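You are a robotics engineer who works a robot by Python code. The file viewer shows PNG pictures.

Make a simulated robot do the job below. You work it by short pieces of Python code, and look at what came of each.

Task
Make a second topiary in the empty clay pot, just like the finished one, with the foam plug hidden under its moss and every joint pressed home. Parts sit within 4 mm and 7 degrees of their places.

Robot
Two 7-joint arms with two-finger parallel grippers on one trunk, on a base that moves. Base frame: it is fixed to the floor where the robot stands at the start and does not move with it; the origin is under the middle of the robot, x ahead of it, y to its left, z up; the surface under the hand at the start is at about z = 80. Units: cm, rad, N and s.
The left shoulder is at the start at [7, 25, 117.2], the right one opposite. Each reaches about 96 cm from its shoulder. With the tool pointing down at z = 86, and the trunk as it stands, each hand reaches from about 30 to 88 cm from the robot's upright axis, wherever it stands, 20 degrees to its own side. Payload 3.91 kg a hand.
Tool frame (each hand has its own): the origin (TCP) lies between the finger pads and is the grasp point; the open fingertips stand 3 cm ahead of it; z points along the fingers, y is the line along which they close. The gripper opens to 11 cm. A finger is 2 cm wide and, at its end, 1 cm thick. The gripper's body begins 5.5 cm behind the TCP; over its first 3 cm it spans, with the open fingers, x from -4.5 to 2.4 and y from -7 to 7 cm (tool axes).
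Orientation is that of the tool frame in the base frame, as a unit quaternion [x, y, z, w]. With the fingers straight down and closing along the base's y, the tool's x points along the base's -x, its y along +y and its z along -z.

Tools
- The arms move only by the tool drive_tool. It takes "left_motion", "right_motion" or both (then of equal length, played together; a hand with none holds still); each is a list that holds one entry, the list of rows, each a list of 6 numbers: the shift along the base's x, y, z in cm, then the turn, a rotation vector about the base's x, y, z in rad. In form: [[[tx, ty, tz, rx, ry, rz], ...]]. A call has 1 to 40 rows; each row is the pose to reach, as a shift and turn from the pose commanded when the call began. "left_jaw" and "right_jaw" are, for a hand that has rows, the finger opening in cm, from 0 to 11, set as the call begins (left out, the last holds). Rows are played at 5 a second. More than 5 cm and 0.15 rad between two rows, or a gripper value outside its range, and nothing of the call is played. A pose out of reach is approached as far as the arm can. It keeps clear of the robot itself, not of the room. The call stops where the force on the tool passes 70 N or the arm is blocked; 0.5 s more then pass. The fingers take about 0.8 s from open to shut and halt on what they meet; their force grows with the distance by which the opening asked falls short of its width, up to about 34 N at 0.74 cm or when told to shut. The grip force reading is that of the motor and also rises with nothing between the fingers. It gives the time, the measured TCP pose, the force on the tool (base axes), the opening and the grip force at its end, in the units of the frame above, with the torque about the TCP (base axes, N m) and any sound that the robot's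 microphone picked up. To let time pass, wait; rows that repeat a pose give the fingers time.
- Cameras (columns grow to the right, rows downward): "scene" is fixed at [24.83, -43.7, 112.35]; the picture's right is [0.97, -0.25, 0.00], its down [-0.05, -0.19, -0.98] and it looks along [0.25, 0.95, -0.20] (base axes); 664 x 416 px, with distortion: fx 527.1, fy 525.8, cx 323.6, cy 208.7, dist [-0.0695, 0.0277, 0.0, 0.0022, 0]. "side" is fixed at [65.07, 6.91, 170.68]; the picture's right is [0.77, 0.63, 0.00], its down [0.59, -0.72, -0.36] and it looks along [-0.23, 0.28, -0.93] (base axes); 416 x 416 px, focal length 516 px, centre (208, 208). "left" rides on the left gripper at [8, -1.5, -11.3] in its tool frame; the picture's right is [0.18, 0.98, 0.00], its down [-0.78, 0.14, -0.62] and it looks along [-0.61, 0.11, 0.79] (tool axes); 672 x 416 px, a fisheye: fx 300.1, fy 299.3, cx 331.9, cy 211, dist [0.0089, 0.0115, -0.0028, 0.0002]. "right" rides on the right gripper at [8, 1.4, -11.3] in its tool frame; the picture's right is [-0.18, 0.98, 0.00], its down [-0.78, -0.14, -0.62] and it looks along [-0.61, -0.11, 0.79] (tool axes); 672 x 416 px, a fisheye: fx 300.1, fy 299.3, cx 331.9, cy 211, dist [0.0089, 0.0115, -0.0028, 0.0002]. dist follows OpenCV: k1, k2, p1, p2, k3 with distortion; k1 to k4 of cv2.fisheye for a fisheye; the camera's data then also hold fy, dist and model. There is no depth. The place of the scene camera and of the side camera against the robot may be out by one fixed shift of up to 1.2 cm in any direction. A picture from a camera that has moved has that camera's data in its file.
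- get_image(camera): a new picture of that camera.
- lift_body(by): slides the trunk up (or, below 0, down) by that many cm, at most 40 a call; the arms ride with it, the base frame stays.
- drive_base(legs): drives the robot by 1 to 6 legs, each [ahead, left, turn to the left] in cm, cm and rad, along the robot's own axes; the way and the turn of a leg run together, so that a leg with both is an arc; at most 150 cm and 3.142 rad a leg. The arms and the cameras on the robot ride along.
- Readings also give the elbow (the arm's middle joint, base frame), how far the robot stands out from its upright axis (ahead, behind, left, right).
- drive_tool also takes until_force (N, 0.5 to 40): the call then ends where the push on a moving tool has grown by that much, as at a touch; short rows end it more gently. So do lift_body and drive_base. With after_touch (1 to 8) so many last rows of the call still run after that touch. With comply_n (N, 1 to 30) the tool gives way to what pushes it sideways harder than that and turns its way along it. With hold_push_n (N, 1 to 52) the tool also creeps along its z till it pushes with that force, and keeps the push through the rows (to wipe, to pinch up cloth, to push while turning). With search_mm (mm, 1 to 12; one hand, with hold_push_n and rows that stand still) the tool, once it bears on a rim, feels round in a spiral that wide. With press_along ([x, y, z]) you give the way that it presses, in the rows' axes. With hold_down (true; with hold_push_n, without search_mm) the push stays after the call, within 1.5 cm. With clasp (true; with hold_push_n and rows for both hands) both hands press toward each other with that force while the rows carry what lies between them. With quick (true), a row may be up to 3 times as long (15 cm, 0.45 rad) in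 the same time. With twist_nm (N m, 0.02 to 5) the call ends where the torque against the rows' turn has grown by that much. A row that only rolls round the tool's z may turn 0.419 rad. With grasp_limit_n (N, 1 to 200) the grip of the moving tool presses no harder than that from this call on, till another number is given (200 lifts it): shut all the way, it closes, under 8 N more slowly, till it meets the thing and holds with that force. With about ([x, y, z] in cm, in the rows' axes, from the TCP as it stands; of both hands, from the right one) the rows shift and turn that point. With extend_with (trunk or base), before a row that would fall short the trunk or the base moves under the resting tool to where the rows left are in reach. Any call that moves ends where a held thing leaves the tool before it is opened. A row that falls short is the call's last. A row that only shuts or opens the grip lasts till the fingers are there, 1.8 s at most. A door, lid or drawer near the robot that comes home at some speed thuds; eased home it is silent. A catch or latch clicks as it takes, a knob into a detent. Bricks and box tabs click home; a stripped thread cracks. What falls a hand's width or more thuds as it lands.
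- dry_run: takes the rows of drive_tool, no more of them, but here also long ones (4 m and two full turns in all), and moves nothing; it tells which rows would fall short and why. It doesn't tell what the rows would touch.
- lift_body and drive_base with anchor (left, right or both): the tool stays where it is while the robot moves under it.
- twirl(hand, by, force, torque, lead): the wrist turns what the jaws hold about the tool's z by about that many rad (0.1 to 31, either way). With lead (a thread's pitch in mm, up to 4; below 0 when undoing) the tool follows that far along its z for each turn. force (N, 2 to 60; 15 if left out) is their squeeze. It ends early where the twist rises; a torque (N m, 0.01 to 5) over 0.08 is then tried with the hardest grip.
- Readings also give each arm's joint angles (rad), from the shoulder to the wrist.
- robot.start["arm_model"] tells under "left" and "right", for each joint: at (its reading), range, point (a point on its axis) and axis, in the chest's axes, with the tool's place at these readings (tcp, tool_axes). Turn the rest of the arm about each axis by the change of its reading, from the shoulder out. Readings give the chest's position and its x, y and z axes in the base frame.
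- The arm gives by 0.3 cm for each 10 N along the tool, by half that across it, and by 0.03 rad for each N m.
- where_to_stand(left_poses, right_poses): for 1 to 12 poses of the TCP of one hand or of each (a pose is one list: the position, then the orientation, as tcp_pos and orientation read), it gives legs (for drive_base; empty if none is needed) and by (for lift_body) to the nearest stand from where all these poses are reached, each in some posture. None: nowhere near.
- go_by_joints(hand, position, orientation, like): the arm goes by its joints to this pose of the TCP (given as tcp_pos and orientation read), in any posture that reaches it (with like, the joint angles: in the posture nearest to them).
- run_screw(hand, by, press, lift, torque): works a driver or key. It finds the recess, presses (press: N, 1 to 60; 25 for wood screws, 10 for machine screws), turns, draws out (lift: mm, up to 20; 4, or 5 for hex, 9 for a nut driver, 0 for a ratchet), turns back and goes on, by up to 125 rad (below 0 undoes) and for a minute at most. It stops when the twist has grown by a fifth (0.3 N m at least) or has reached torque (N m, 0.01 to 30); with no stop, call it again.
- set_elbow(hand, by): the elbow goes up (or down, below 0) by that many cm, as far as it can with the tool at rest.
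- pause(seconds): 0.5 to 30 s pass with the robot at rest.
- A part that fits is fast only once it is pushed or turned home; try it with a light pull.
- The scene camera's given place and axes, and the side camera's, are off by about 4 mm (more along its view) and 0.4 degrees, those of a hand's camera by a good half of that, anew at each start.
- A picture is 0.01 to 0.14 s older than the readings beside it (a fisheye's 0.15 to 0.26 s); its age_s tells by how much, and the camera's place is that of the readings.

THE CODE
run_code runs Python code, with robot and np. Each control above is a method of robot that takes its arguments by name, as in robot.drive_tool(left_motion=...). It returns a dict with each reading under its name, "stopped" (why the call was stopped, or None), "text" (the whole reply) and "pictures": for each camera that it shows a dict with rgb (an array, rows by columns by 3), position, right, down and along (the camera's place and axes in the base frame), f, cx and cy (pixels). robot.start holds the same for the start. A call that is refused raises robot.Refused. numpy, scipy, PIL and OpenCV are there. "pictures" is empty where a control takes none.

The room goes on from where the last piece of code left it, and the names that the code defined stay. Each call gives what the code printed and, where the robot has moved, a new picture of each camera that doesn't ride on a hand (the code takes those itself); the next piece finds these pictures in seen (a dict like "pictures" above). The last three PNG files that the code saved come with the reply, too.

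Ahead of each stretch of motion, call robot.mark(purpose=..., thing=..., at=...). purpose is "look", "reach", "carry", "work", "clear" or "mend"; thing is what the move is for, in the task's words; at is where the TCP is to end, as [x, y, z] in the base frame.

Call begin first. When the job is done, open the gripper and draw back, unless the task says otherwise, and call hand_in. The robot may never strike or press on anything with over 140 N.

Request:
begin()

```text
The code runs in /workdir/runs/start0.
time_s: 0.0
left_tcp_pos: [35.97, 46.04, 110.95]
left_orientation: [0.001, 1.0, 0.0, -0.001]
left_wrist_force: [-0.5, -0.3, -0.4]
left_torque: [0.01, -0.01, -0.02]
left_grip_width: 11.01
left_finger_force: 0.0
left_joint angles: [-0.096, 1.463, 0.581, 2.229, 1.789, -2.016, 0.67]
left_elbow: [8.59, 64.96, 113.85]
right_tcp_pos: [42.06, 6.75, 110.5]
right_orientation: [0.0, 1.0, -0.001, -0.001]
right_wrist_force: [0.0, -0.3, -0.1]
right_torque: [-0.01, 0.02, 0.02]
right_grip_width: 11.01
right_finger_force: 0.1
right_joint angles: [1.676, 0.159, -1.333, 1.892, -1.391, 1.775, -1.377]
right_elbow: [46.54, -29.51, 122.05]
trunk travel left (down, up): [-60.7, 33.3]
robot x, y, heading: [-0.09, 0.53, 0.001]
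stands out: [53.6, 29.0, 72.7, 36.1]
chest position: [0.25, 0.28, 117.14]
chest axes: [[1.0, 0.0, -0.003], [0.0, 1.0, -0.0019], [0.003, 0.0019, 1.0]]
at 0 s; pictures: scene, side
```

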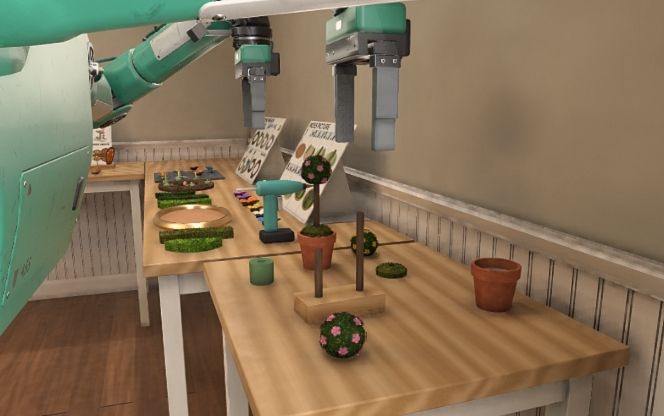

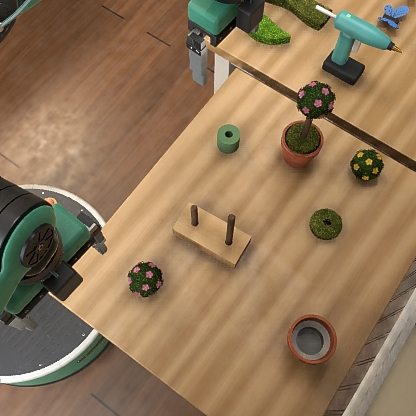

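```python
from PIL import Image
import cv2, json
print(robot.start.keys())
P={}
for c in ['scene','side','left','right']:
    r=robot.get_image(camera=c)
    P[c]=r['pictures'][c]
    print(c,{k:v for k,v in P[c].items() if k!='rgb'})
def up(img,box=None,s=3,name='a.png'):
    if box is not None:
        img=img[box[1]:box[3],box[0]:box[2]]
    im=cv2.resize(img,None,fx=s,fy=s,interpolation=cv2.INTER_CUBIC)
    Image.fromarray(im).save(name)
up(P['scene']['rgb'],(230,130,540,380),4,'a.png')
up(P['side']['rgb'],(100,60,416,400),4,'b.png')
Image.fromarray(np.vstack([P['left']['rgb'],P['right']['rgb']])).save('c.png')
print(robot.start['arm_model'])
```

```text
dict_keys(['stopped', 'text', 'time_s', 'left_tcp_pos', 'left_orientation', 'left_wrist_force', 'left_torque', 'left_grip_width', 'left_finger_force', 'left_joint angles', 'left_elbow', 'right_tcp_pos', 'right_orientation', 'right_wrist_force', 'right_torque', 'right_grip_width', 'right_finger_force', 'right_joint angles', 'right_elbow', 'trunk travel left (down, up)', 'robot x, y, heading', 'stands out', 'chest position', 'chest axes', 'pictures', 'arm_model'])
scene {'position': array([ 24.83, -43.7 , 112.35]), 'right': array([ 0.9673, -0.2535,  0.    ]), 'down': array([-0.05  , -0.1909, -0.9803]), 'along': array([ 0.2485,  0.9483, -0.1974]), 'f': 527.1, 'cx': 323.6, 'cy': 208.7, 'fy': 525.8, 'dist': array([-0.0695,  0.0277,  0.    ,  0.0022,  0.    ]), 'model': 'radial', 'age_s': 0.087}
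side {'position': array([ 65.07,   6.91, 170.68]), 'right': array([0.7742, 0.6329, 0.    ]), 'down': array([ 0.5894, -0.7209, -0.3646]), 'along': array([-0.2307,  0.2823, -0.9312]), 'f': 516.5, 'cx': 208.0, 'cy': 208.0, 'age_s': 0.106}
left {'position': array([ 27.96,  44.45, 122.31]), 'right': array([-1.775e-01,  9.841e-01, -8.000e-04]), 'down': array([0.7757, 0.1404, 0.6153]), 'along': array([ 0.6056,  0.1086, -0.7883]), 'f': 300.1, 'cx': 331.9, 'cy': 211.0, 'fy': 299.3, 'dist': array([ 0.0089,  0.0115, -0.0028,  0.0002]), 'model': 'fisheye', 'age_s': 0.217}
right {'position': array([ 33.85,   8.11, 121.79]), 'right': array([ 0.1798,  0.9837, -0.002 ]), 'down': array([ 0.7761, -0.1406,  0.6148]), 'along': array([ 0.6045, -0.112 , -0.7887]), 'f': 300.1, 'cx': 331.9, 'cy': 211.0, 'fy': 299.3, 'dist': array([ 0.0089,  0.0115, -0.0028,  0.0002]), 'model': 'fisheye', 'age_s': 0.185}
{'left': {'at': [-0.09617, 1.46206, 0.58067, 2.22913, 1.78949, -2.01655, 0.67056], 'range': [[-1.15192, 2.96706], [-0.40143, 2.56563], [-2.56563, 2.56563], [0.03491, 2.51327], [-2.86234, 2.86234], [-2.00713, 2.00713], [-3.00197, 3.00197]], 'point': [[6.65, 17.22, 0.09], [6.65, 24.78, 0.1], [6.53, 36.71, -1.17], [8.02, 64.66, -3.21], [17.43, 59.66, 2.32], [35.16, 45.52, 13.21], [35.19, 45.54, 7.71]], 'axis': [[0.0, -1.0, -0.0019], [0.9957, 0.0002, -0.0931], [0.0101, -0.9943, 0.1061], [0.4689, -0.089, -0.8788], [-0.7048, 0.5619, -0.433], [-0.6213, -0.7835, -0.0054], [-0.0049, -0.0029, 1.0]], 'slides': [False, False, False, False, False, False, False], 'tcp': [35.25, 45.57, -5.79], 'tool_axes': [[-1.0, -0.0001, -0.0049], [-0.0001, 1.0, 0.0029], [0.0049, 0.0029, -1.0]]}, 'right': {'at': [1.67621, 0.159, -1.33378, 1.89141, -1.39033, 1.7757, -1.37759], 'range': [[-1.15192, 2.96706], [-0.40143, 2.56563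], [-2.56563, 2.56563], [0.03491, 2.51327], [-2.86234, 2.86234], [-2.00713, 2.00713], [-3.00197, 3.00197]], 'point': [[6.65, -17.66, 0.02], [6.65, -25.22, 0.0], [18.43, -27.13, 1.28], [46.17, -29.65, 4.77], [45.89, -17.97, 7.56], [41.15, 6.19, 12.73], [41.18, 6.21, 7.23]], 'axis': [[0.0, -1.0, -0.0019], [0.1082, 0.0019, -0.9941], [0.9816, -0.1585, 0.1066], [-0.1421, -0.2336, 0.9619], [-0.1883, 0.9604, 0.2054], [-0.9815, -0.1913, -0.005], [0.0045, 0.0029, -1.0]], 'slides': [False, False, False, False, False, False, False], 'tcp': [41.24, 6.25, -6.27], 'tool_axes': [[-1.0, 0.0007, -0.0045], [0.0007, 1.0, 0.0029], [0.0045, 0.0029, -1.0]]}}
at 0 s; pictures: a.png, b.png, c.png
```

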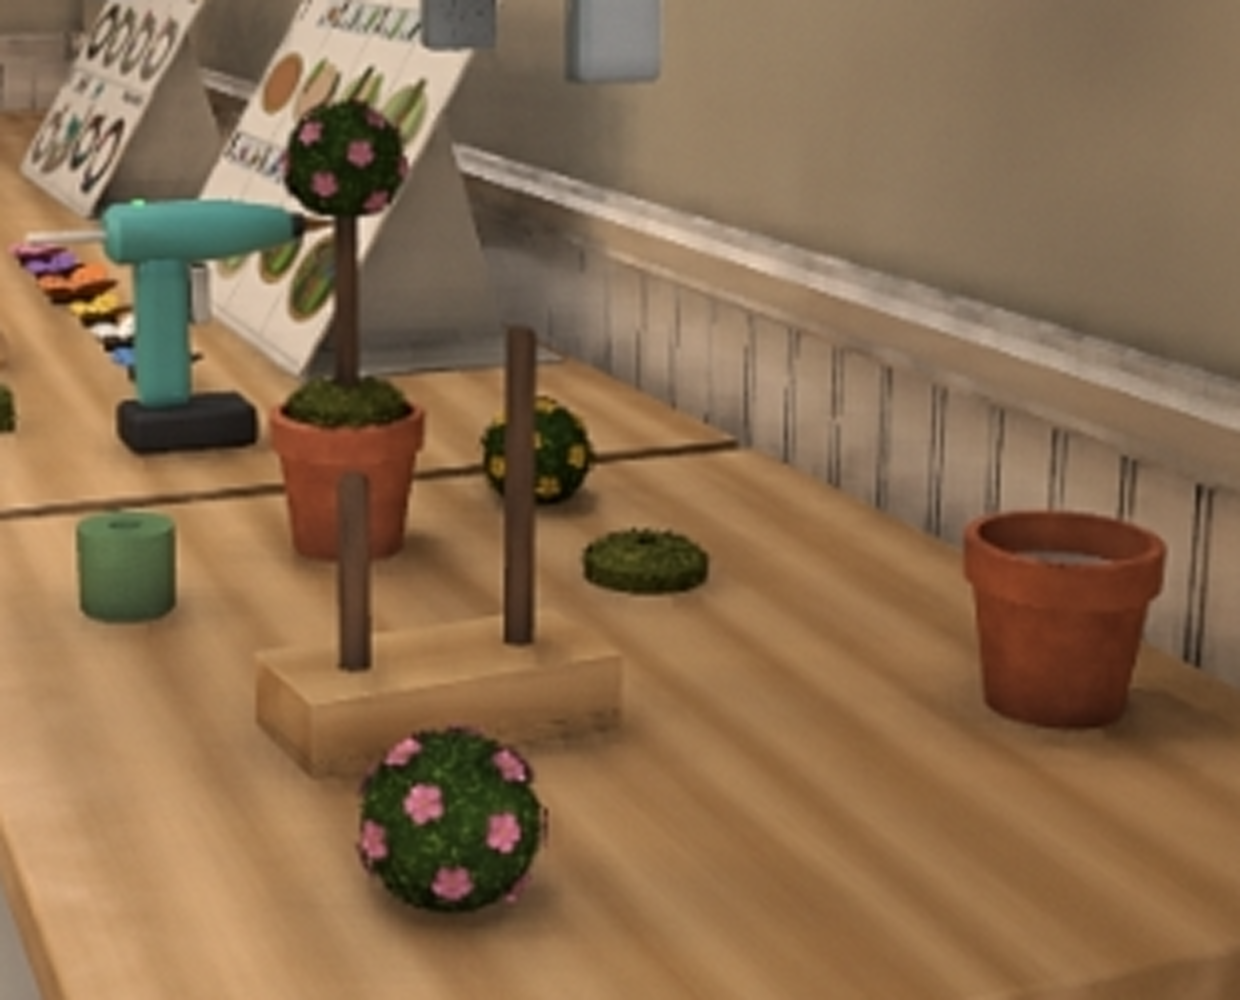

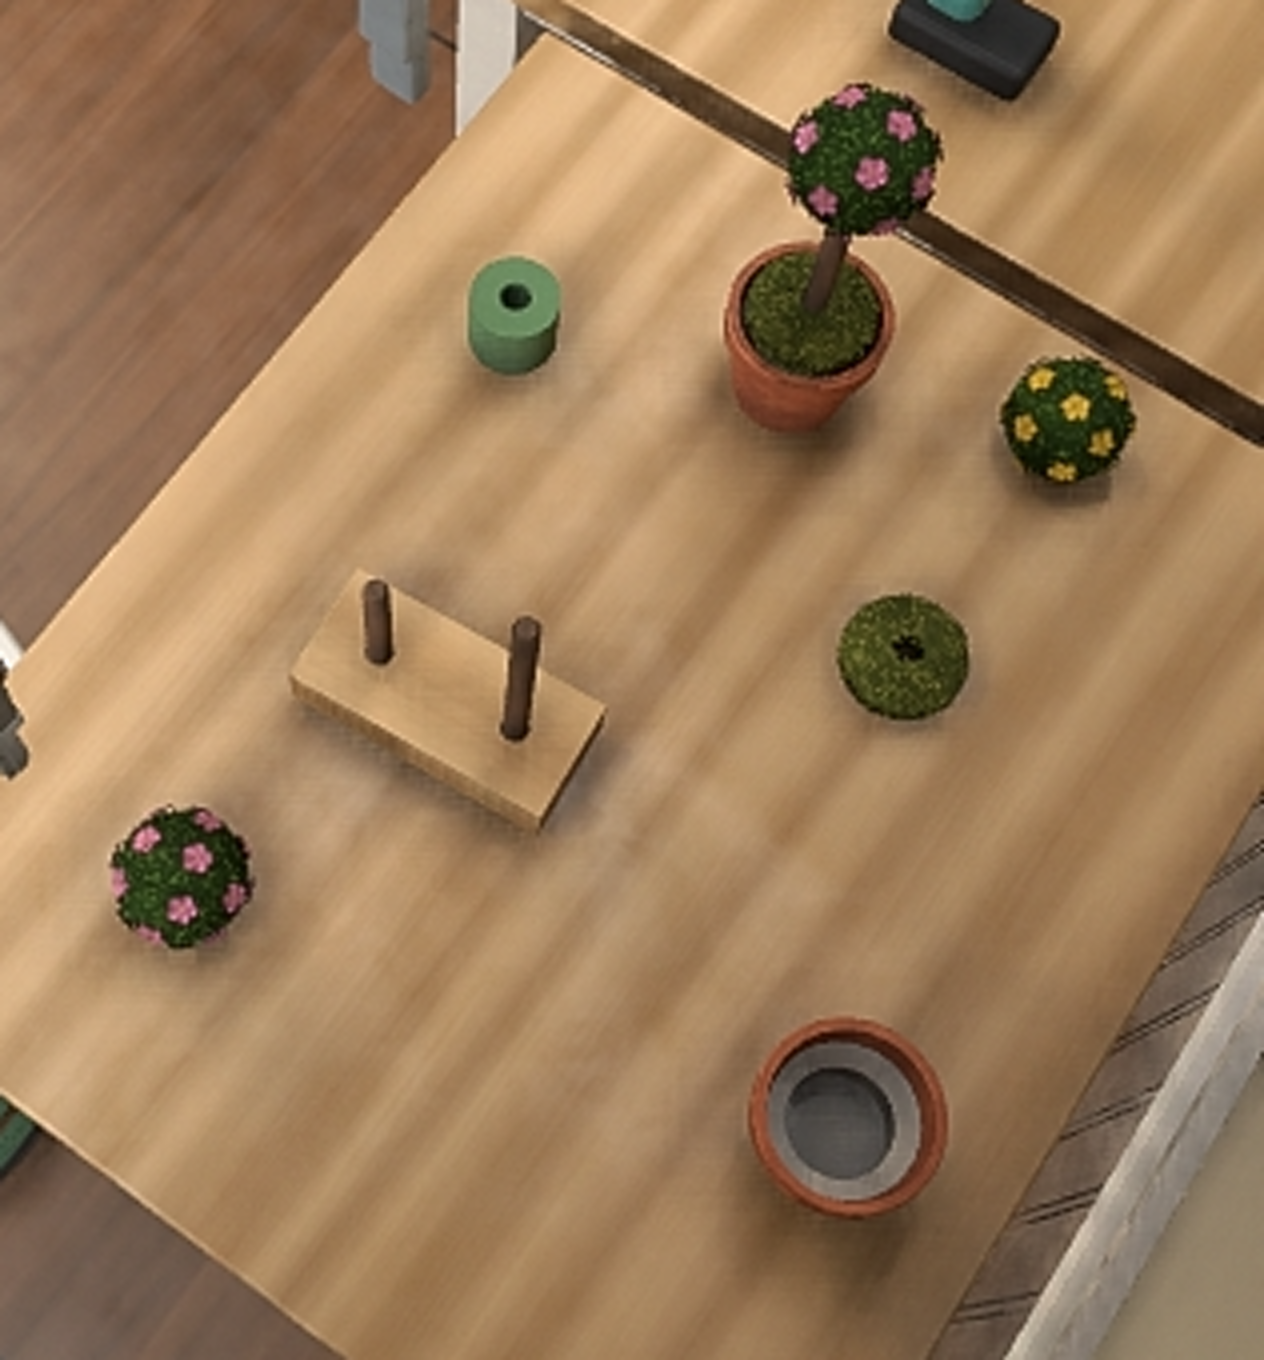

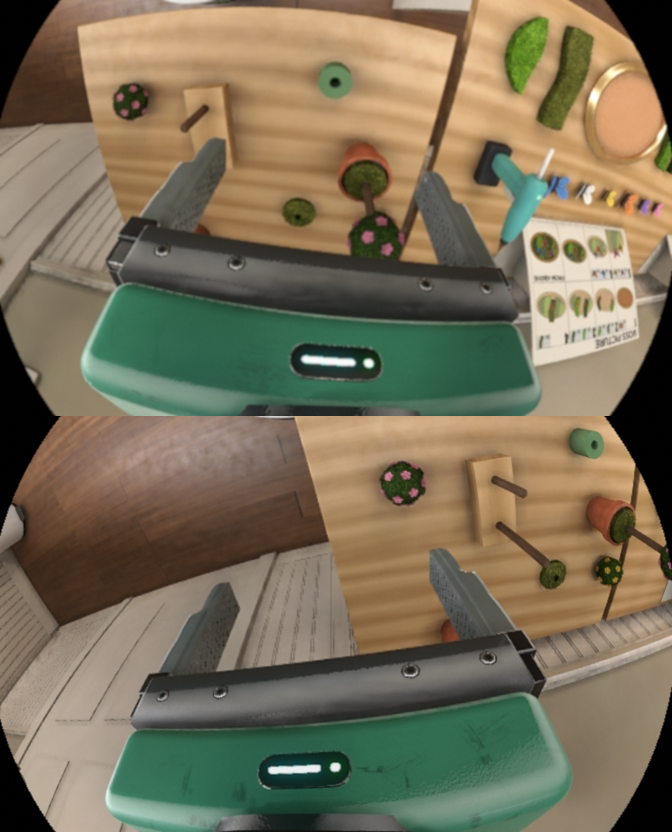

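```python
from scipy.spatial.transform import Rotation as Rot
from scipy.optimize import least_squares
np.set_printoptions(precision=3,suppress=True,linewidth=150)
def camR(p):
    R=np.array([p['right'],p['down'],p['along']],float)
    u,s,vt=np.linalg.svd(R); return u@vt
def proj(p,X):
    X=np.atleast_2d(np.array(X,float))
    Xc=(X-p['position'])@camR(p).T
    fx=p['f'];fy=p.get('fy',fx)
    m=p.get('model',None)
    if m=='fisheye':
        r=np.hypot(Xc[:,0],Xc[:,1]); th=np.arctan2(r,Xc[:,2]); k=p['dist']
        td=th*(1+k[0]*th**2+k[1]*th**4+k[2]*th**6+k[3]*th**8)
        s=td/np.maximum(r,1e-9); x=Xc[:,0]*s;y=Xc[:,1]*s
    else:
        x=Xc[:,0]/Xc[:,2];y=Xc[:,1]/Xc[:,2]
        if m=='radial':
            k1,k2,p1,p2,k3=p['dist']; r2=x*x+y*y
            d=1+k1*r2+k2*r2**2+k3*r2**3
            x,y=x*d+2*p1*x*y+p2*(r2+2*x*x), y*d+p1*(r2+2*y*y)+2*p2*x*y
    return np.stack([fx*x+p['cx'],fy*y+p['cy']],1)
def ray(p,uv):
    fx=p['f'];fy=p.get('fy',fx)
    x=(uv[0]-p['cx'])/fx;y=(uv[1]-p['cy'])/fy
    m=p.get('model',None)
    if m=='fisheye':
        td=np.hypot(x,y);k=p['dist'];th=td
        for i in range(30):
            th=td/(1+k[0]*th**2+k[1]*th**4+k[2]*th**6+k[3]*th**8)
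        d=np.array([x/td*np.sin(th),y/td*np.sin(th),np.cos(th)])
    elif m=='radial':
        K=np.array([[fx,0,p['cx']],[0,fy,p['cy']],[0,0,1]])
        q=cv2.undistortPoints(np.array([[uv]],float),K,np.array(p['dist']))[0,0]
        d=np.array([q[0],q[1],1])
    else: d=np.array([x,y,1])
    d=camR(p).T@d
    return np.array(p['position'],float),d/np.linalg.norm(d)
def onz(p,uv,z):
    o,d=ray(p,uv); return o+d*(z-o[2])/d[2]
def tri(obs):
    A=np.zeros((3,3));b=np.zeros(3)
    for p,uv in obs:
        o,d=ray(p,uv);M=np.eye(3)-np.outer(d,d);A+=M;b+=M@o
    X=np.linalg.solve(A,b)
    return X,[np.round(proj(p,X)[0]-uv,1) for p,uv in obs]
def crop(img,box,s,grid=10):
    x0,y0,x1,y1=box
    im=cv2.resize(np.ascontiguousarray(img[y0:y1,x0:x1]),None,fx=s,fy=s,interpolation=cv2.INTER_CUBIC)
    if grid:
        for x in range((x0//grid+1)*grid,x1,grid):
            X=int((x-x0+0.5)*s); cv2.line(im,(X,0),(X,8),(255,255,0),1); cv2.putText(im,str(x),(X-12,20),0,0.38,(255,255,0),1)
        for y in range((y0//grid+1)*grid,y1,grid):
            Y=int((y-y0+0.5)*s); cv2.line(im,(0,Y),(8,Y),(255,255,0),1); cv2.putText(im,str(y),(10,Y+4),0,0.38,(255,255,0),1)
    return im
def sv(im,n): Image.fromarray(im).save(n)
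sc=lambda x,y:(230+(x+.5)/4-.5,130+(y+.5)/4-.5)
sd=lambda x,y:(100+(x+.5)/4-.5,60+(y+.5)/4-.5)
S=P['scene'];D=P['side'];L=P['left'];Rr=P['right']
pts={'plugtop':(sc(125,524),sd(515,297)),'short':(sc(353,478),sd(376,589)),'long':(sc(520,330),sd(526,627)),
'shortb':(sc(355,665),sd(379,653)),'longb':(sc(518,640),sd(515,730)),
'pink':(sc(452,820),sd(181,877)),'yellow':(sc(537,451),sd(1068,419)),'refball':(sc(346,158),sd(865,160)),
'moss':(sc(646,540),sd(907,649)),'pot':(sc(1066,541),sd(848,1117)),'refpot':(sc(348,410),sd(810,317)),'refstemb':(sc(347,385),sd(815,305)),
'blk1':(sc(257,655),sd(359,570)),'blk2':(sc(311,705),sd(290,677)),'blk3':(sc(622,657),sd(541,820))}
for k,(a,b) in pts.items():
    X,e=tri([(S,a),(D,b)])
    print(k,X,e,proj(L,X),proj(Rr,X))
sv(crop(L['rgb'],(90,40,440,280),4,20),'a.png')
sv(crop(Rr['rgb'],(360,0,672,240),4,20),'b.png')
```

```text
plugtop [37.043 47.257 84.412] [array([0.4, 0.2]), array([-0.2, -0.3])] [[341.255  85.484]] [[599.467  33.773]]
short [43.266 29.763 90.92 ] [array([0.4, 0.2]), array([-0.2, -0.4])] [[188.64  131.809]] [[531.157  84.15 ]]
long [50.11  30.783 95.989] [array([0.6, 0.2]), array([-0.3, -0.6])] [[184.977 203.132]] [[553.742 154.71 ]]
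shortb [43.313 29.598 83.578] [array([0.6, 0.2]), array([-0.3, -0.5])] [[208.418 111.345]] [[500.972  69.937]]
longb [50.222 30.662 83.549] [array([0.9, 0.3]), array([-0.4, -0.8])] [[215.945 154.689]] [[504.746 115.413]]
pink [43.182 16.402 83.171] [array([0.7, 0.2]), array([-0.2, -0.5])] [[132.467 104.482]] [[408.871  74.16 ]]
yellow [60.808 59.275 83.079] [array([0.5, 0.2]), array([-0.3, -0.6])] [[381.697 230.342]] [[613.321 159.841]]
refball [49.004 53.854 99.837] [array([0.5, 0.2]), array([-0.3, -0.5])] [[383.923 246.767]] [[682.816 151.16 ]]
moss [61.447 45.286 82.317] [array([0.6, 0.2]), array([-0.3, -0.6])] [[302.567 219.542]] [[560.946 166.657]]
pot [70.961 25.402 87.53 ] [array([0.9, 0.1]), array([-0.3, -0.9])] [[190.549 260.656]] [[470.872 241.973]]
refpot [49.044 53.596 87.427] [array([0.6, 0.2]), array([-0.4, -0.6])] [[370.043 183.48 ]] [[626.07  113.934]]
refstemb [49.045 53.571 88.672] [array([0.9, 0.3]), array([-0.5, -0.9])] [[370.803 188.422]] [[631.086 117.059]]
blk1 [40.011 32.146 83.374] [array([0.4, 0.2]), array([-0.2, -0.3])] [[226.416  90.11 ]] [[516.285  46.455]]
blk2 [40.885 26.257 83.482] [array([1. , 0.4]), array([-0.4, -0.8])] [[186.997  93.345]] [[479.147  53.042]]
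blk3 [53.624 28.21  83.408] [array([1. , 0.3]), array([-0.4, -0.8])] [[202.611 171.334]] [[488.445 137.104]]
at 0 s; pictures: a.png, b.png
```

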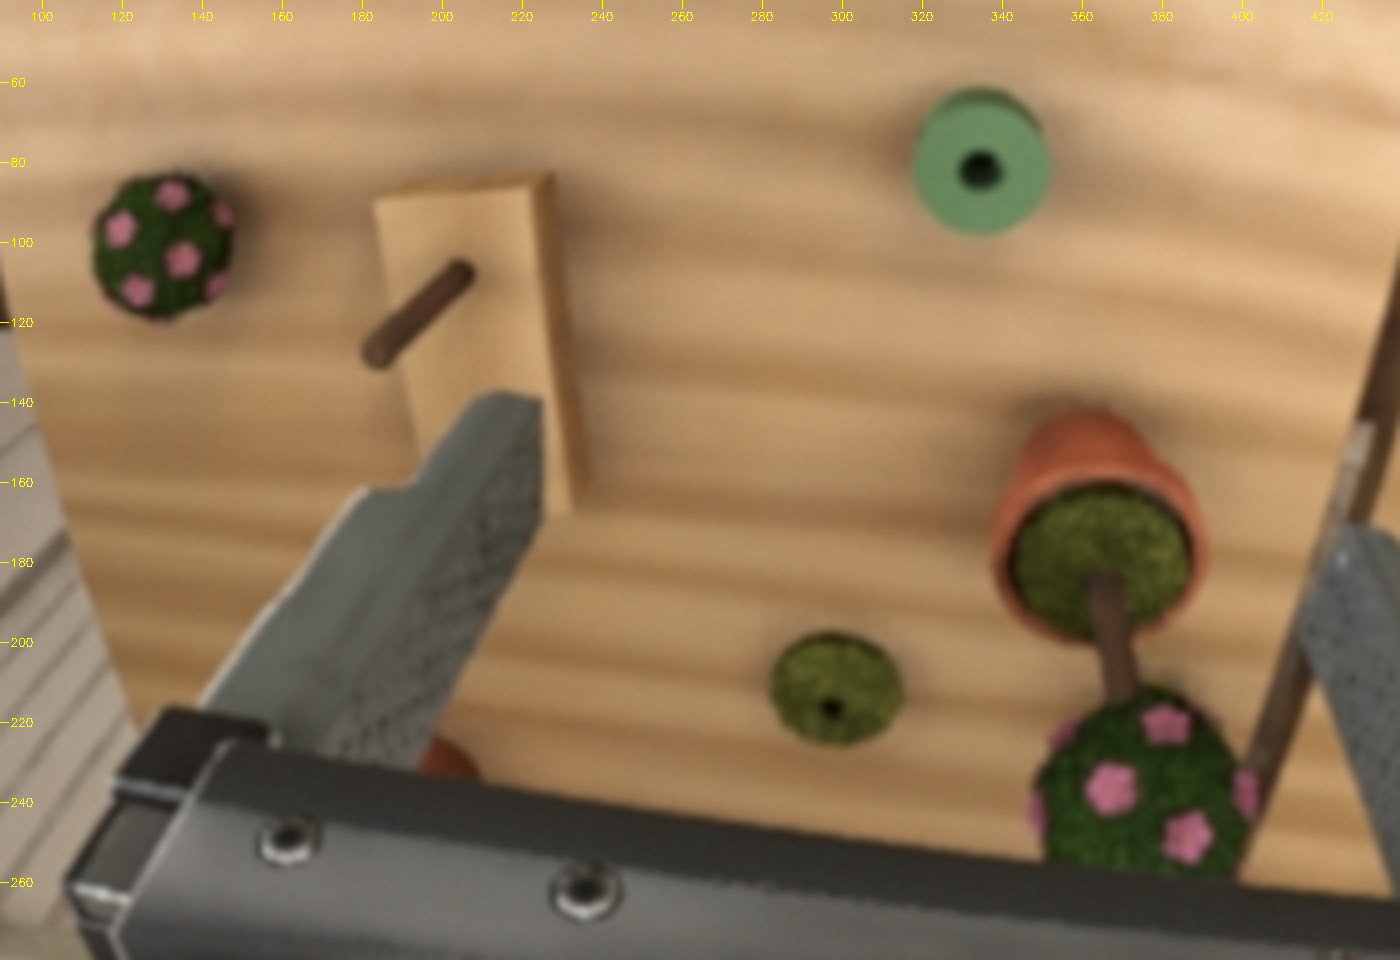

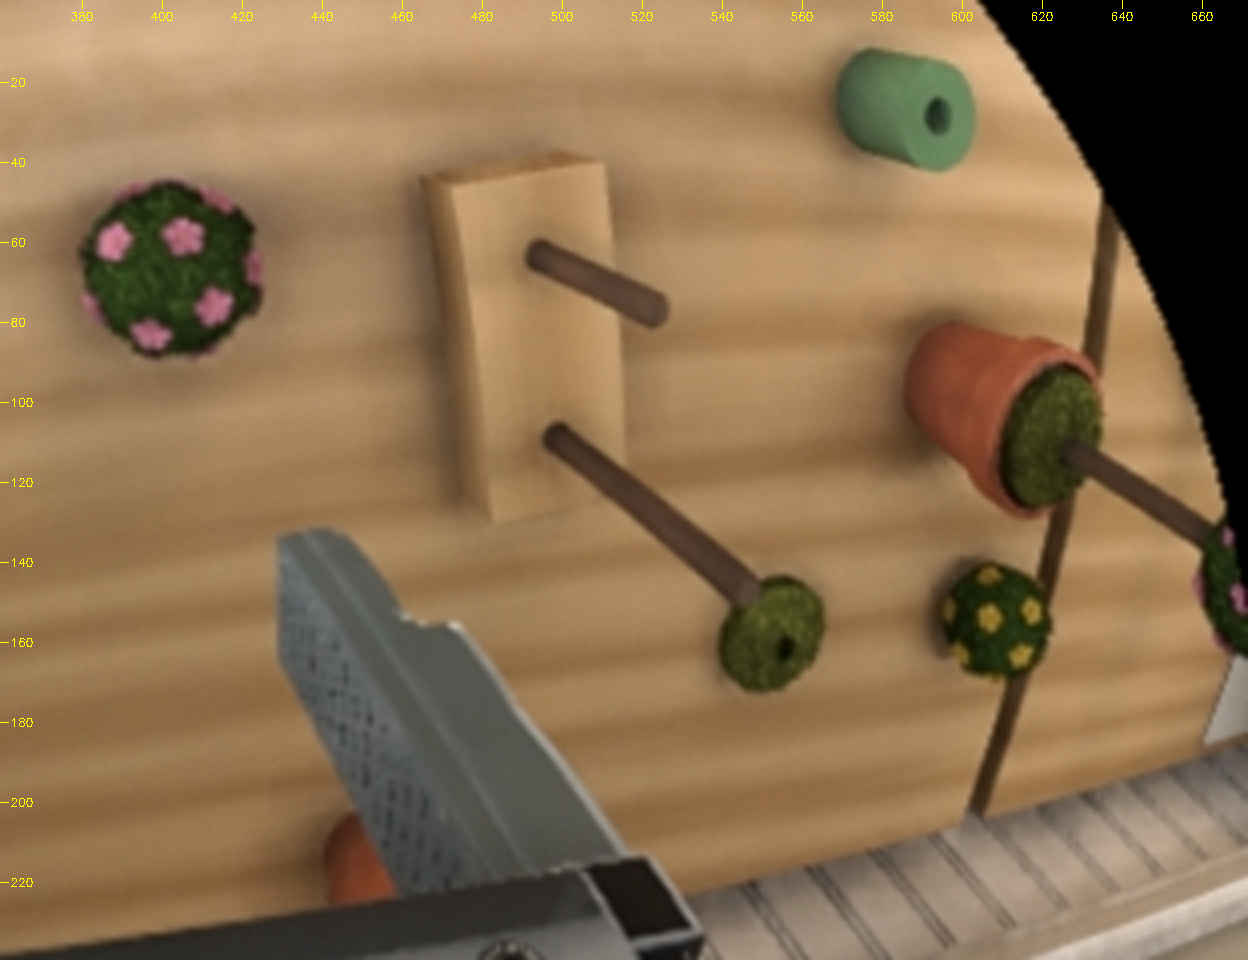

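```python
def avg(c,n=6):
    ims=[]
    for i in range(n):
        r=robot.get_image(camera=c); p=r['pictures'][c]; ims.append(p['rgb'].astype(float))
    p=dict(p); p['rgb']=np.clip(np.mean(ims,0)+.5,0,255).astype(np.uint8); p['sd']=np.std(ims,0).mean()
    return p,r
p,r=avg('scene',3); print(p['sd']); print(r['text'])
sv(np.hstack([crop(S['rgb'],(320,60,410,160),8,10),crop(S['rgb'],(225,60,290,160),8,10)]),'a.png')
sv(np.hstack([crop(D['rgb'],(170,0,260,100),7,10),crop(D['rgb'],(0,240,110,340),7,10)]),'b.png')
sv(np.hstack([crop(D['rgb'],(278,305,348,375),10,10),crop(S['rgb'],(460,248,530,318),10,10)]),'c.png')
for h in ['left','right']:
    t=np.array(robot.start[h+'_tcp_pos']);R=Rot.from_quat(robot.start[h+'_orientation']).as_matrix()
    for y in (-6.5,-5.5,5.5,6.5):
        X=[t+R@np.array([x,y,3]) for x in (-1,1)]
        print(h,y,proj(S,X).ravel(),proj(D,X).ravel(),proj(P[h],X).ravel())
```

```text
0.5370340788789063
taken
left -6.5 [264.138 131.568 251.467 131.752] [200.186  87.965 189.527  80.51 ] [219.52  166.437 218.975 134.79 ]
left -5.5 [263.237 131.25  250.706 131.43 ] [204.621  83.423 193.974  76.023] [236.068 168.616 236.543 136.832]
left 5.5 [254.53  128.174 243.362 128.323] [251.272  35.64  240.775  28.815] [421.282 196.957 432.875 168.988]
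left 6.5 [253.834 127.928 242.775 128.075] [255.329  31.484 244.846  24.709] [435.868 199.499 448.025 172.191]
right -6.5 [396.068 157.945 375.028 158.462] [ 30.891 331.757  19.388 321.093] [232.934 202.368 220.935 175.128]
right -5.5 [391.87  156.879 371.2   157.376] [ 36.946 325.222  25.45  314.654] [247.662 199.878 236.261 171.992]
right 5.5 [354.629 147.45  337.339 147.791] [100.077 257.085  88.688 247.492] [432.77  171.954 432.683 140.485]
right 6.5 [351.89  146.758 334.855 147.089] [105.518 251.212  94.141 241.701] [449.142 169.784 450.06  138.465]
at 0 s; pictures: a.png, b.png, c.png
```

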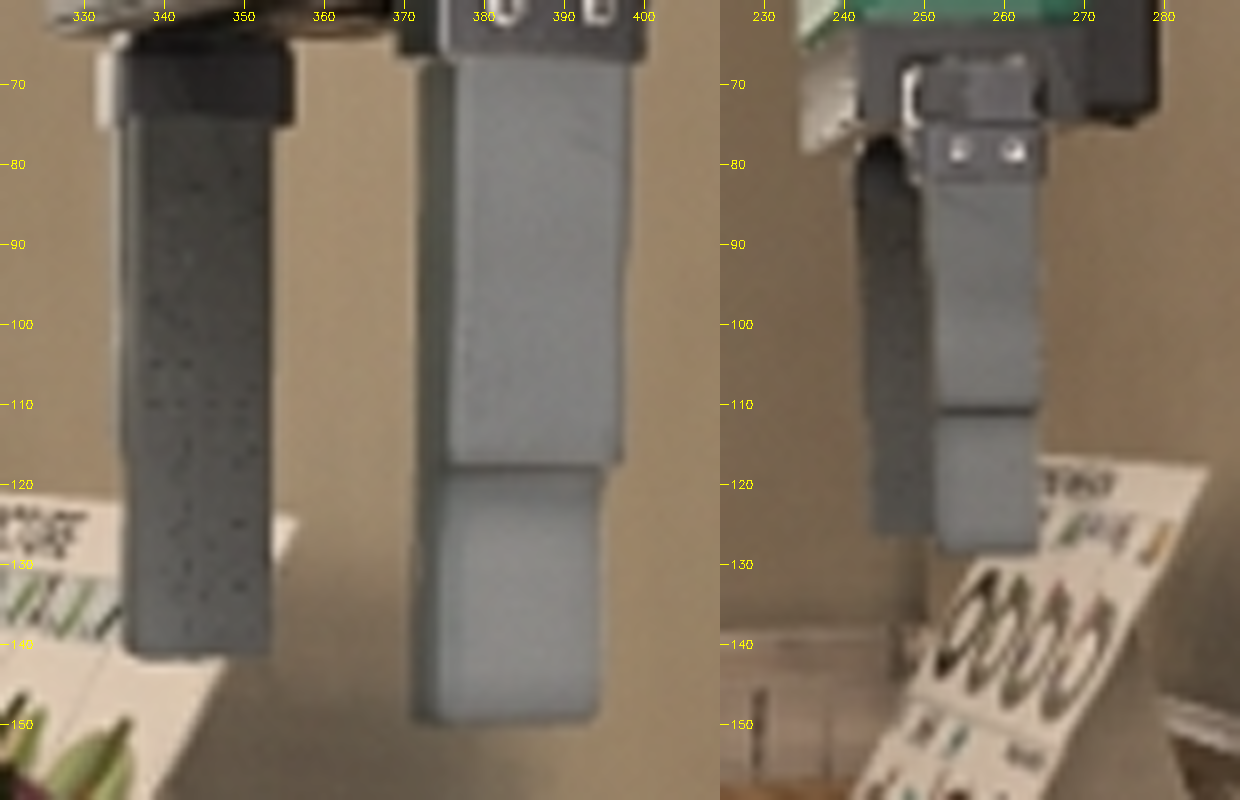

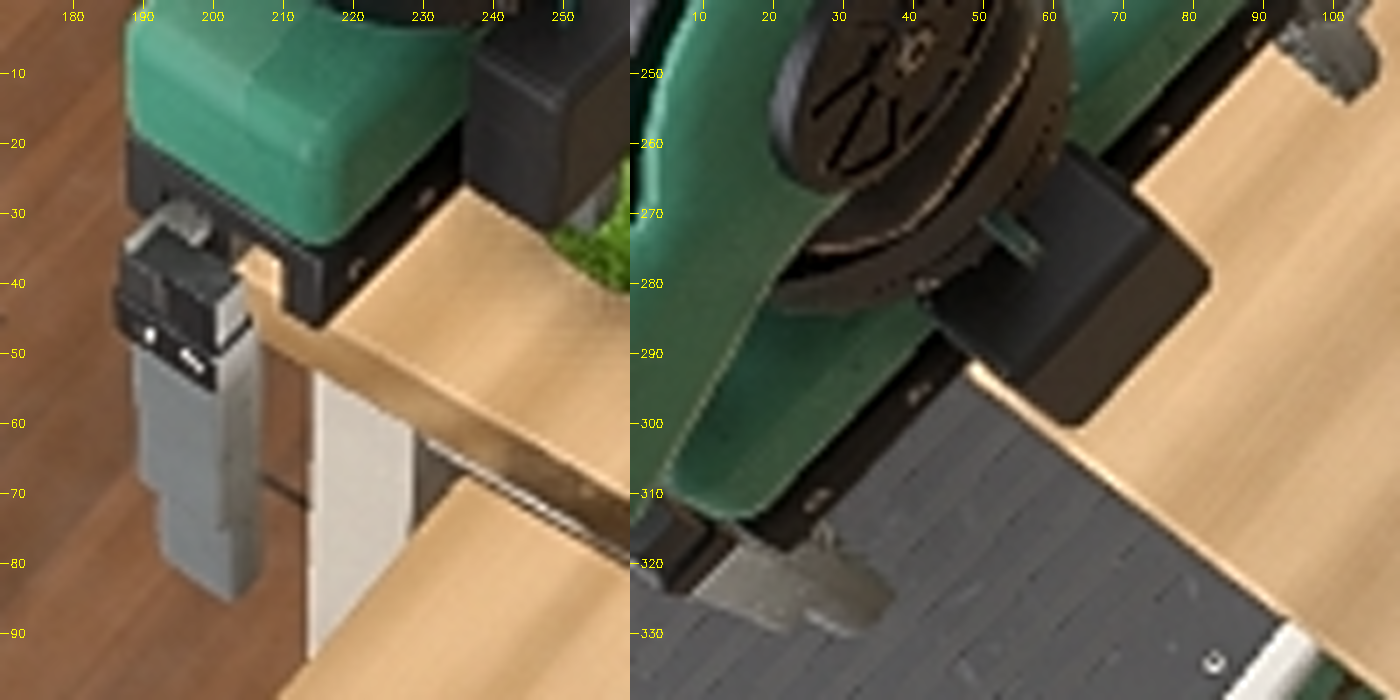

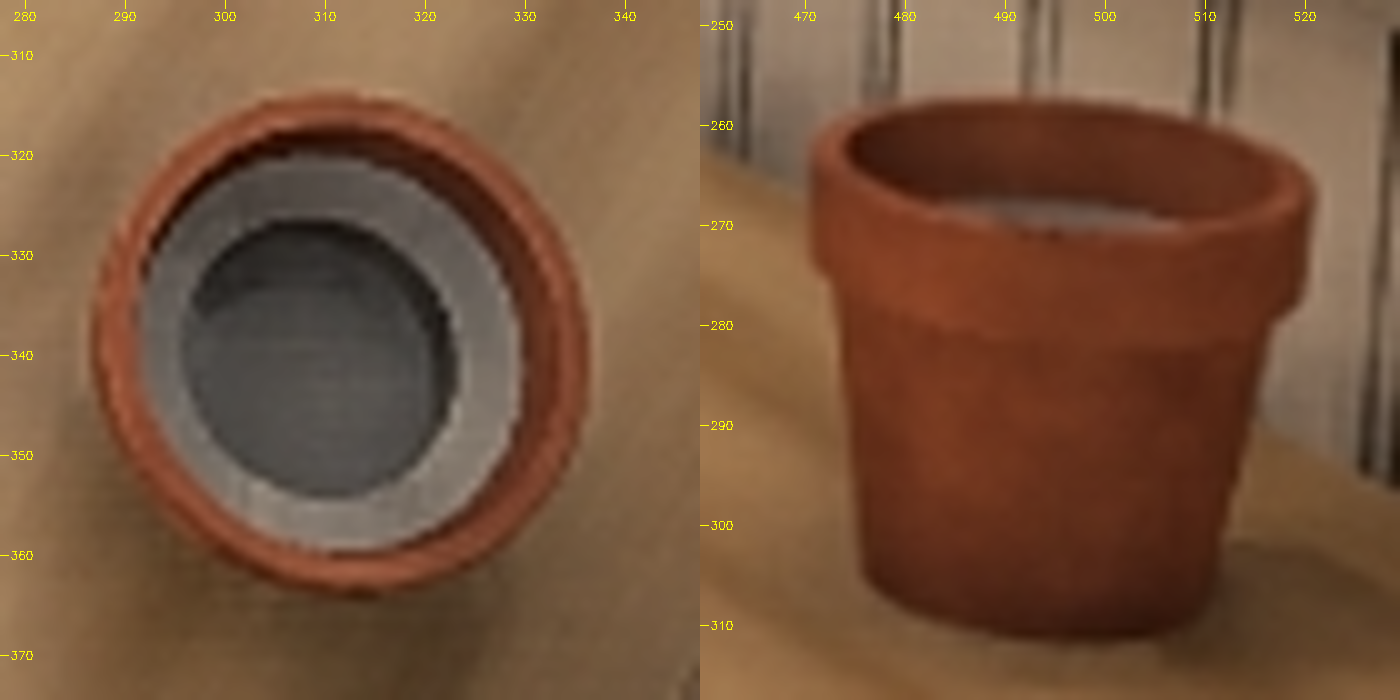

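```python
sv(np.hstack([crop(L['rgb'],(170,125,240,205),10,10),crop(L['rgb'],(400,155,470,235),10,10)]),'a.png')
sv(np.hstack([crop(Rr['rgb'],(190,155,260,235),10,10),crop(Rr['rgb'],(415,120,485,200),10,10)]),'b.png')
sv(np.hstack([crop(D['rgb'],(208,115,248,160),14,10),crop(S['rgb'],(242,248,282,293),14,10)]),'c.png')
```

```text
at 0 s; pictures: a.png, b.png, c.png
```

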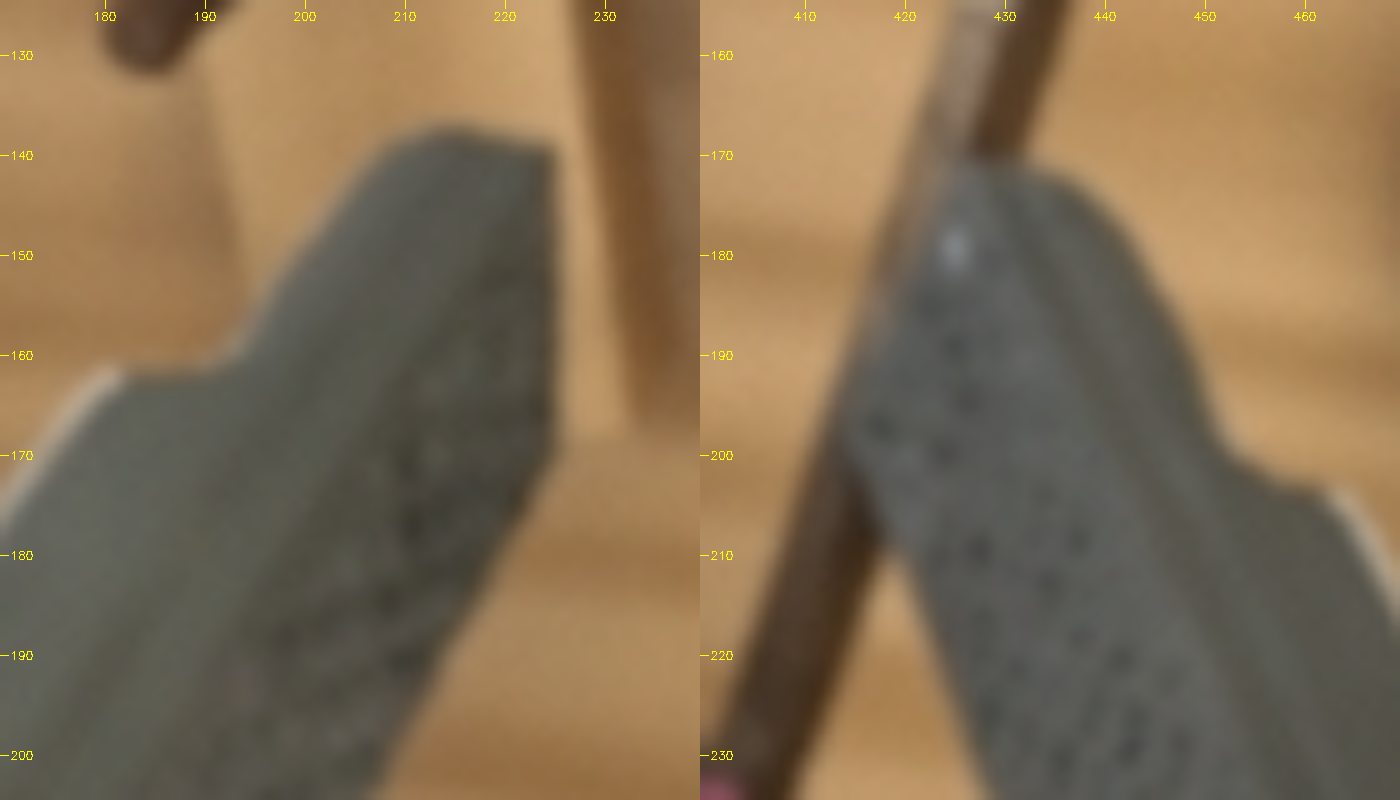

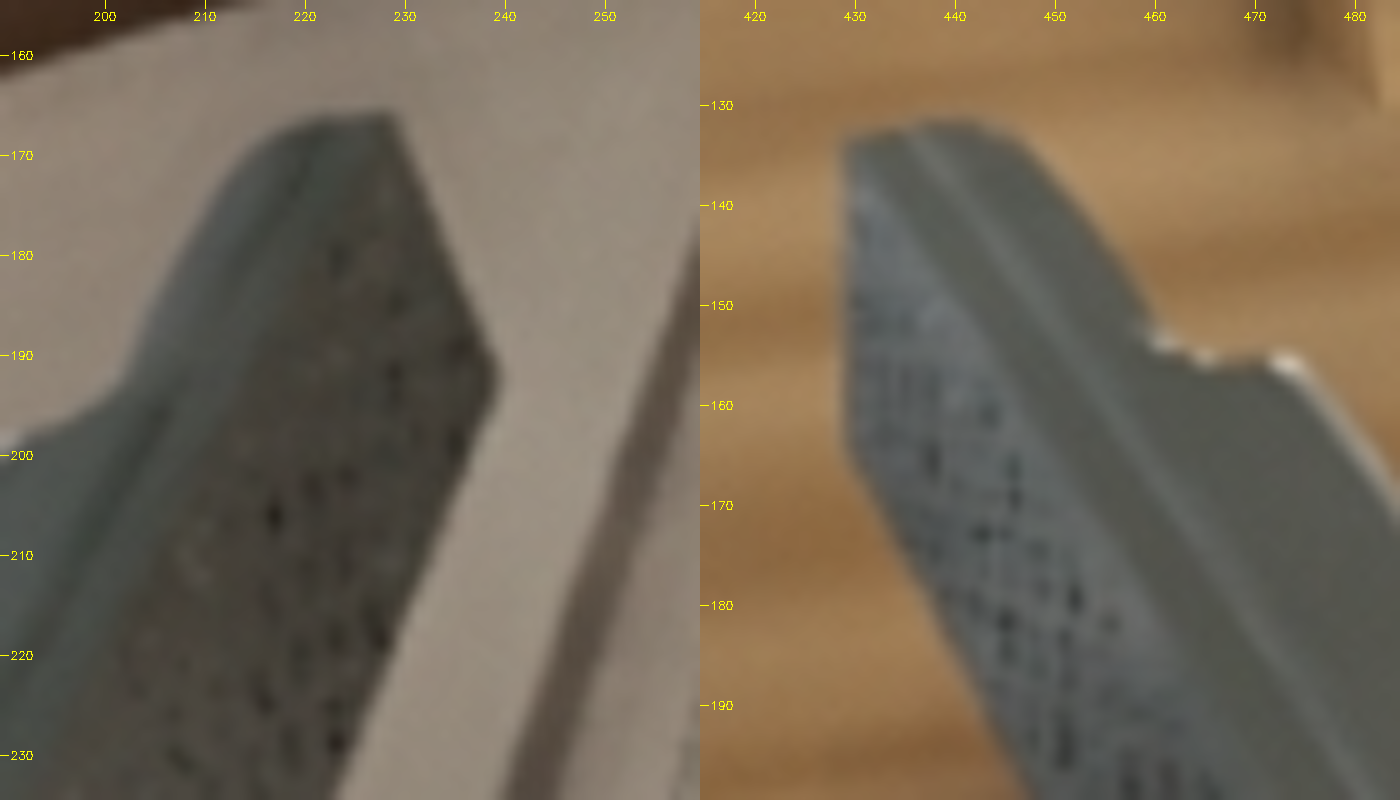

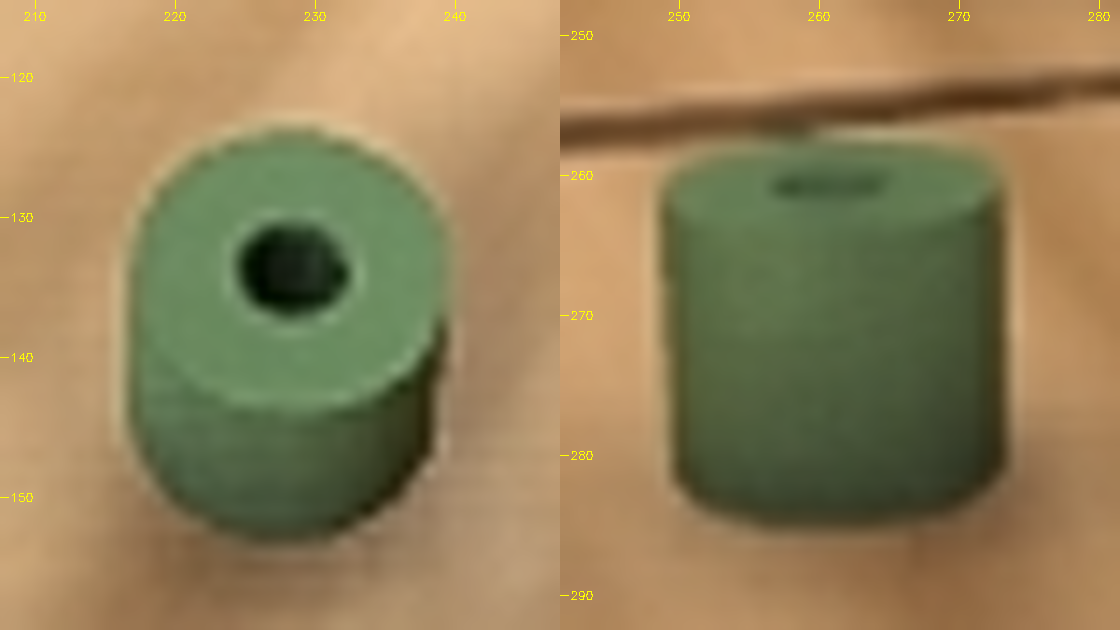

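```python
def corr(p,c):
    q=dict(p);R=camR(p)
    q['position']=np.array(p['position'],float)+R.T@c[:3]
    R2=Rot.from_rotvec(c[3:6]).as_matrix()@R
    q['right'],q['down'],q['along']=R2
    return q
for c in P: P[c]['name']=c
lc=lambda x,y:(90+(x+.5)/4-.5,40+(y+.5)/4-.5)
rc=lambda x,y:(360+(x+.5)/4-.5,(y+.5)/4-.5)
OBS=[] # (pic, name, uv, sigma)
for k,(a,b) in pts.items():
    if k in('pot','refpot'): continue
    sg=1.0 if k in('moss','refstemb') else .5
    OBS+= [(S,k,a,sg),(D,k,b,sg)]
for k,uv in {'plugtop':lc(981,170),'short':lc(376,354),'shortb':lc(461,271),'pink':lc(163,247),'moss':lc(833,705),'blk1':lc(530,187),'blk2':lc(375,203),'refstemb':lc(1104,585)}.items():
    OBS.append((L,k,uv,1.5 if k in('moss','refstemb') else .5))
for k,uv in {'plugtop':rc(937,116),'short':rc(652,310),'shortb':rc(540,255),'long':rc(745,592),'longb':rc(556,436),'pink':rc(171,269),'yellow':rc(996,620),'moss':rc(784,647),'blk1':rc(603,163),'blk2':rc(452,184),'blk3':rc(494,524),'refstemb':rc(1072,452)}.items():
    OBS.append((Rr,k,uv,1.5 if k in('moss','refstemb') else .5))
def pose(r,h): return np.array(r[h+'_tcp_pos'],float),Rot.from_quat(r[h+'_orientation']).as_matrix()
pl=pose(robot.start,'left');pr=pose(robot.start,'right')
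FO=[(L,pl,(1,-5.5),(225.3,139),.5),(L,pl,(-1,-5.5),(225.3,170.3),.5),(L,pl,(1,5.5),(424.8,170.3),.7),(L,pl,(-1,5.5),(413.5,198),.7),
(Rr,pr,(1,-5.5),(229,165.3),.5),(Rr,pr,(-1,-5.5),(239.8,192.5),.5),(Rr,pr,(1,5.5),(428.5,133.3),.5),(Rr,pr,(-1,5.5),(428.7,164.5),.5),
(S,pr,(-1,-6.5),(394.7,150),1),(S,pr,(1,-5.5),(371,149.8),.6),(S,pr,(-1,5.5),(353.5,141.6),.5),(S,pr,(1,5.5),(336.7,141.9),.7),
(S,pl,(-1,-6.5),(264.3,128.5),.6),(S,pl,(1,-6.5),(251.7,128.7),.6),(S,pl,(1,5.5),(243.8,126.3),.6),
(D,pl,(-1,-6.5),(202.5,86.5),1),(D,pl,(1,-6.5),(192.2,79.5),1),(D,pl,(-1,-5.5),(207,81.5),1),(D,pr,(-1,-5.5),(38,326),1),(D,pr,(-1,5.5),(102,254.7),.7)]
CN=['scene','side','left','right']
def BA():
    names=sorted({o[1] for o in OBS})
    X0=[tri([(o[0],o[2]) for o in OBS if o[1]==n])[0] for n in names]
    def un(x): return {c:x[6*i:6*i+6] for i,c in enumerate(CN)},x[24:27],x[27],{n:x[28+3*i:31+3*i] for i,n in enumerate(names)}
    def f(x):
        C,sh,tz,X=un(x);res=[];cache={}
        def cp(p):
            if id(p) not in cache: cache[id(p)]=corr(p,C[p['name']])
            return cache[id(p)]
        for p,n,uv,s in OBS: res+=list((proj(cp(p),X[n])[0]-uv)/s)
        for p,(t,R),xy,uv,s in FO: res+=list((proj(cp(p),t+R@np.array([xy[0],xy[1],tz]))[0]-uv)/s)
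        for c in CN:
            if c in('scene','side'): res+=list((C[c][:3]-camR(P[c])@sh)/np.array([.3,.3,.5]))+list(C[c][3:]/.006)
            else: res+=list(C[c][:3]/np.array([.2,.2,.3]))+list(C[c][3:]/.004)
        res+=list(sh/.7)+[(tz-3)/.15]
        return np.array(res)
    x0=np.r_[np.zeros(27),3,np.ravel(X0)]
    s=least_squares(f,x0,loss='soft_l1',f_scale=2)
    return un(s.x),s
(C,sh,tz,XX),s=BA()
for c in C: print(c,C[c][:3],np.degrees(C[c][3:]),camR(P[c]).T@C[c][:3])
print(sh,tz,s.cost)
for n in XX: print(n,XX[n])
r=s.fun
for i,o in enumerate(OBS): 
    if np.abs(r[2*i:2*i+2]).max()>1.5: print(o[0]['name'],o[1],r[2*i:2*i+2]*o[3])
for i,o in enumerate(FO): print(o[0]['name'],o[2],r[2*(i+len(OBS)):][:2]*o[4])
```

```text
scene [-0.016  0.781 -0.747] [-0.103  0.014 -0.432] [-0.24  -0.854 -0.618]
side [-0.315  0.49   0.506] [-0.237  0.044 -0.019] [-0.072 -0.41  -0.65 ]
left [ 0.546 -0.114  0.161] [ 0.12  -0.054 -0.026] [-0.088  0.538 -0.198]
right [0.185 0.34  0.255] [ 0.193 -0.551  0.08 ] [0.451 0.106 0.007]
[-0.109 -0.475 -0.589] 2.948442487244621 29.024648370989315
blk1 [39.699 31.98  82.757]
blk2 [40.553 26.071 82.825]
blk3 [53.383 28.074 82.681]
long [49.936 30.455 95.403]
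longb [49.939 30.478 82.846]
moss [61.202 45.055 81.657]
pink [42.883 16.218 82.399]
plugtop [36.775 47.006 83.945]
refball [48.82  53.557 99.392]
refstemb [48.842 53.392 88.234]
short [43.035 29.461 90.287]
shortb [43.002 29.438 82.883]
yellow [60.541 59.13  82.424]
right short [ 0.809 -0.216]
left (1, -5.5) [ 0.003 -0.436]
left (-1, -5.5) [0.271 0.117]
left (1, 5.5) [-0.076 -0.139]
left (-1, 5.5) [-0.209  0.536]
right (1, -5.5) [-0.112 -0.457]
right (-1, -5.5) [0.719 0.935]
right (1, 5.5) [-0.299 -0.614]
right (-1, 5.5) [-0.255  0.503]
scene (-1, -6.5) [0.09  0.038]
scene (1, -5.5) [-0.686 -0.063]
scene (-1, 5.5) [ 0.494 -0.015]
scene (1, 5.5) [0.229 0.095]
scene (-1, -6.5) [ 0.008 -0.046]
scene (1, -6.5) [0.058 0.006]
scene (1, 5.5) [-0.191 -0.382]
side (-1, -6.5) [ 0.203 -0.751]
side (1, -6.5) [-0.239 -1.214]
side (-1, -5.5) [ 0.157 -0.303]
side (-1, -5.5) [ 0.37  -1.717]
side (-1, 5.5) [0.055 0.931]
at 0 s; pictures: none, as the robot has not moved
```

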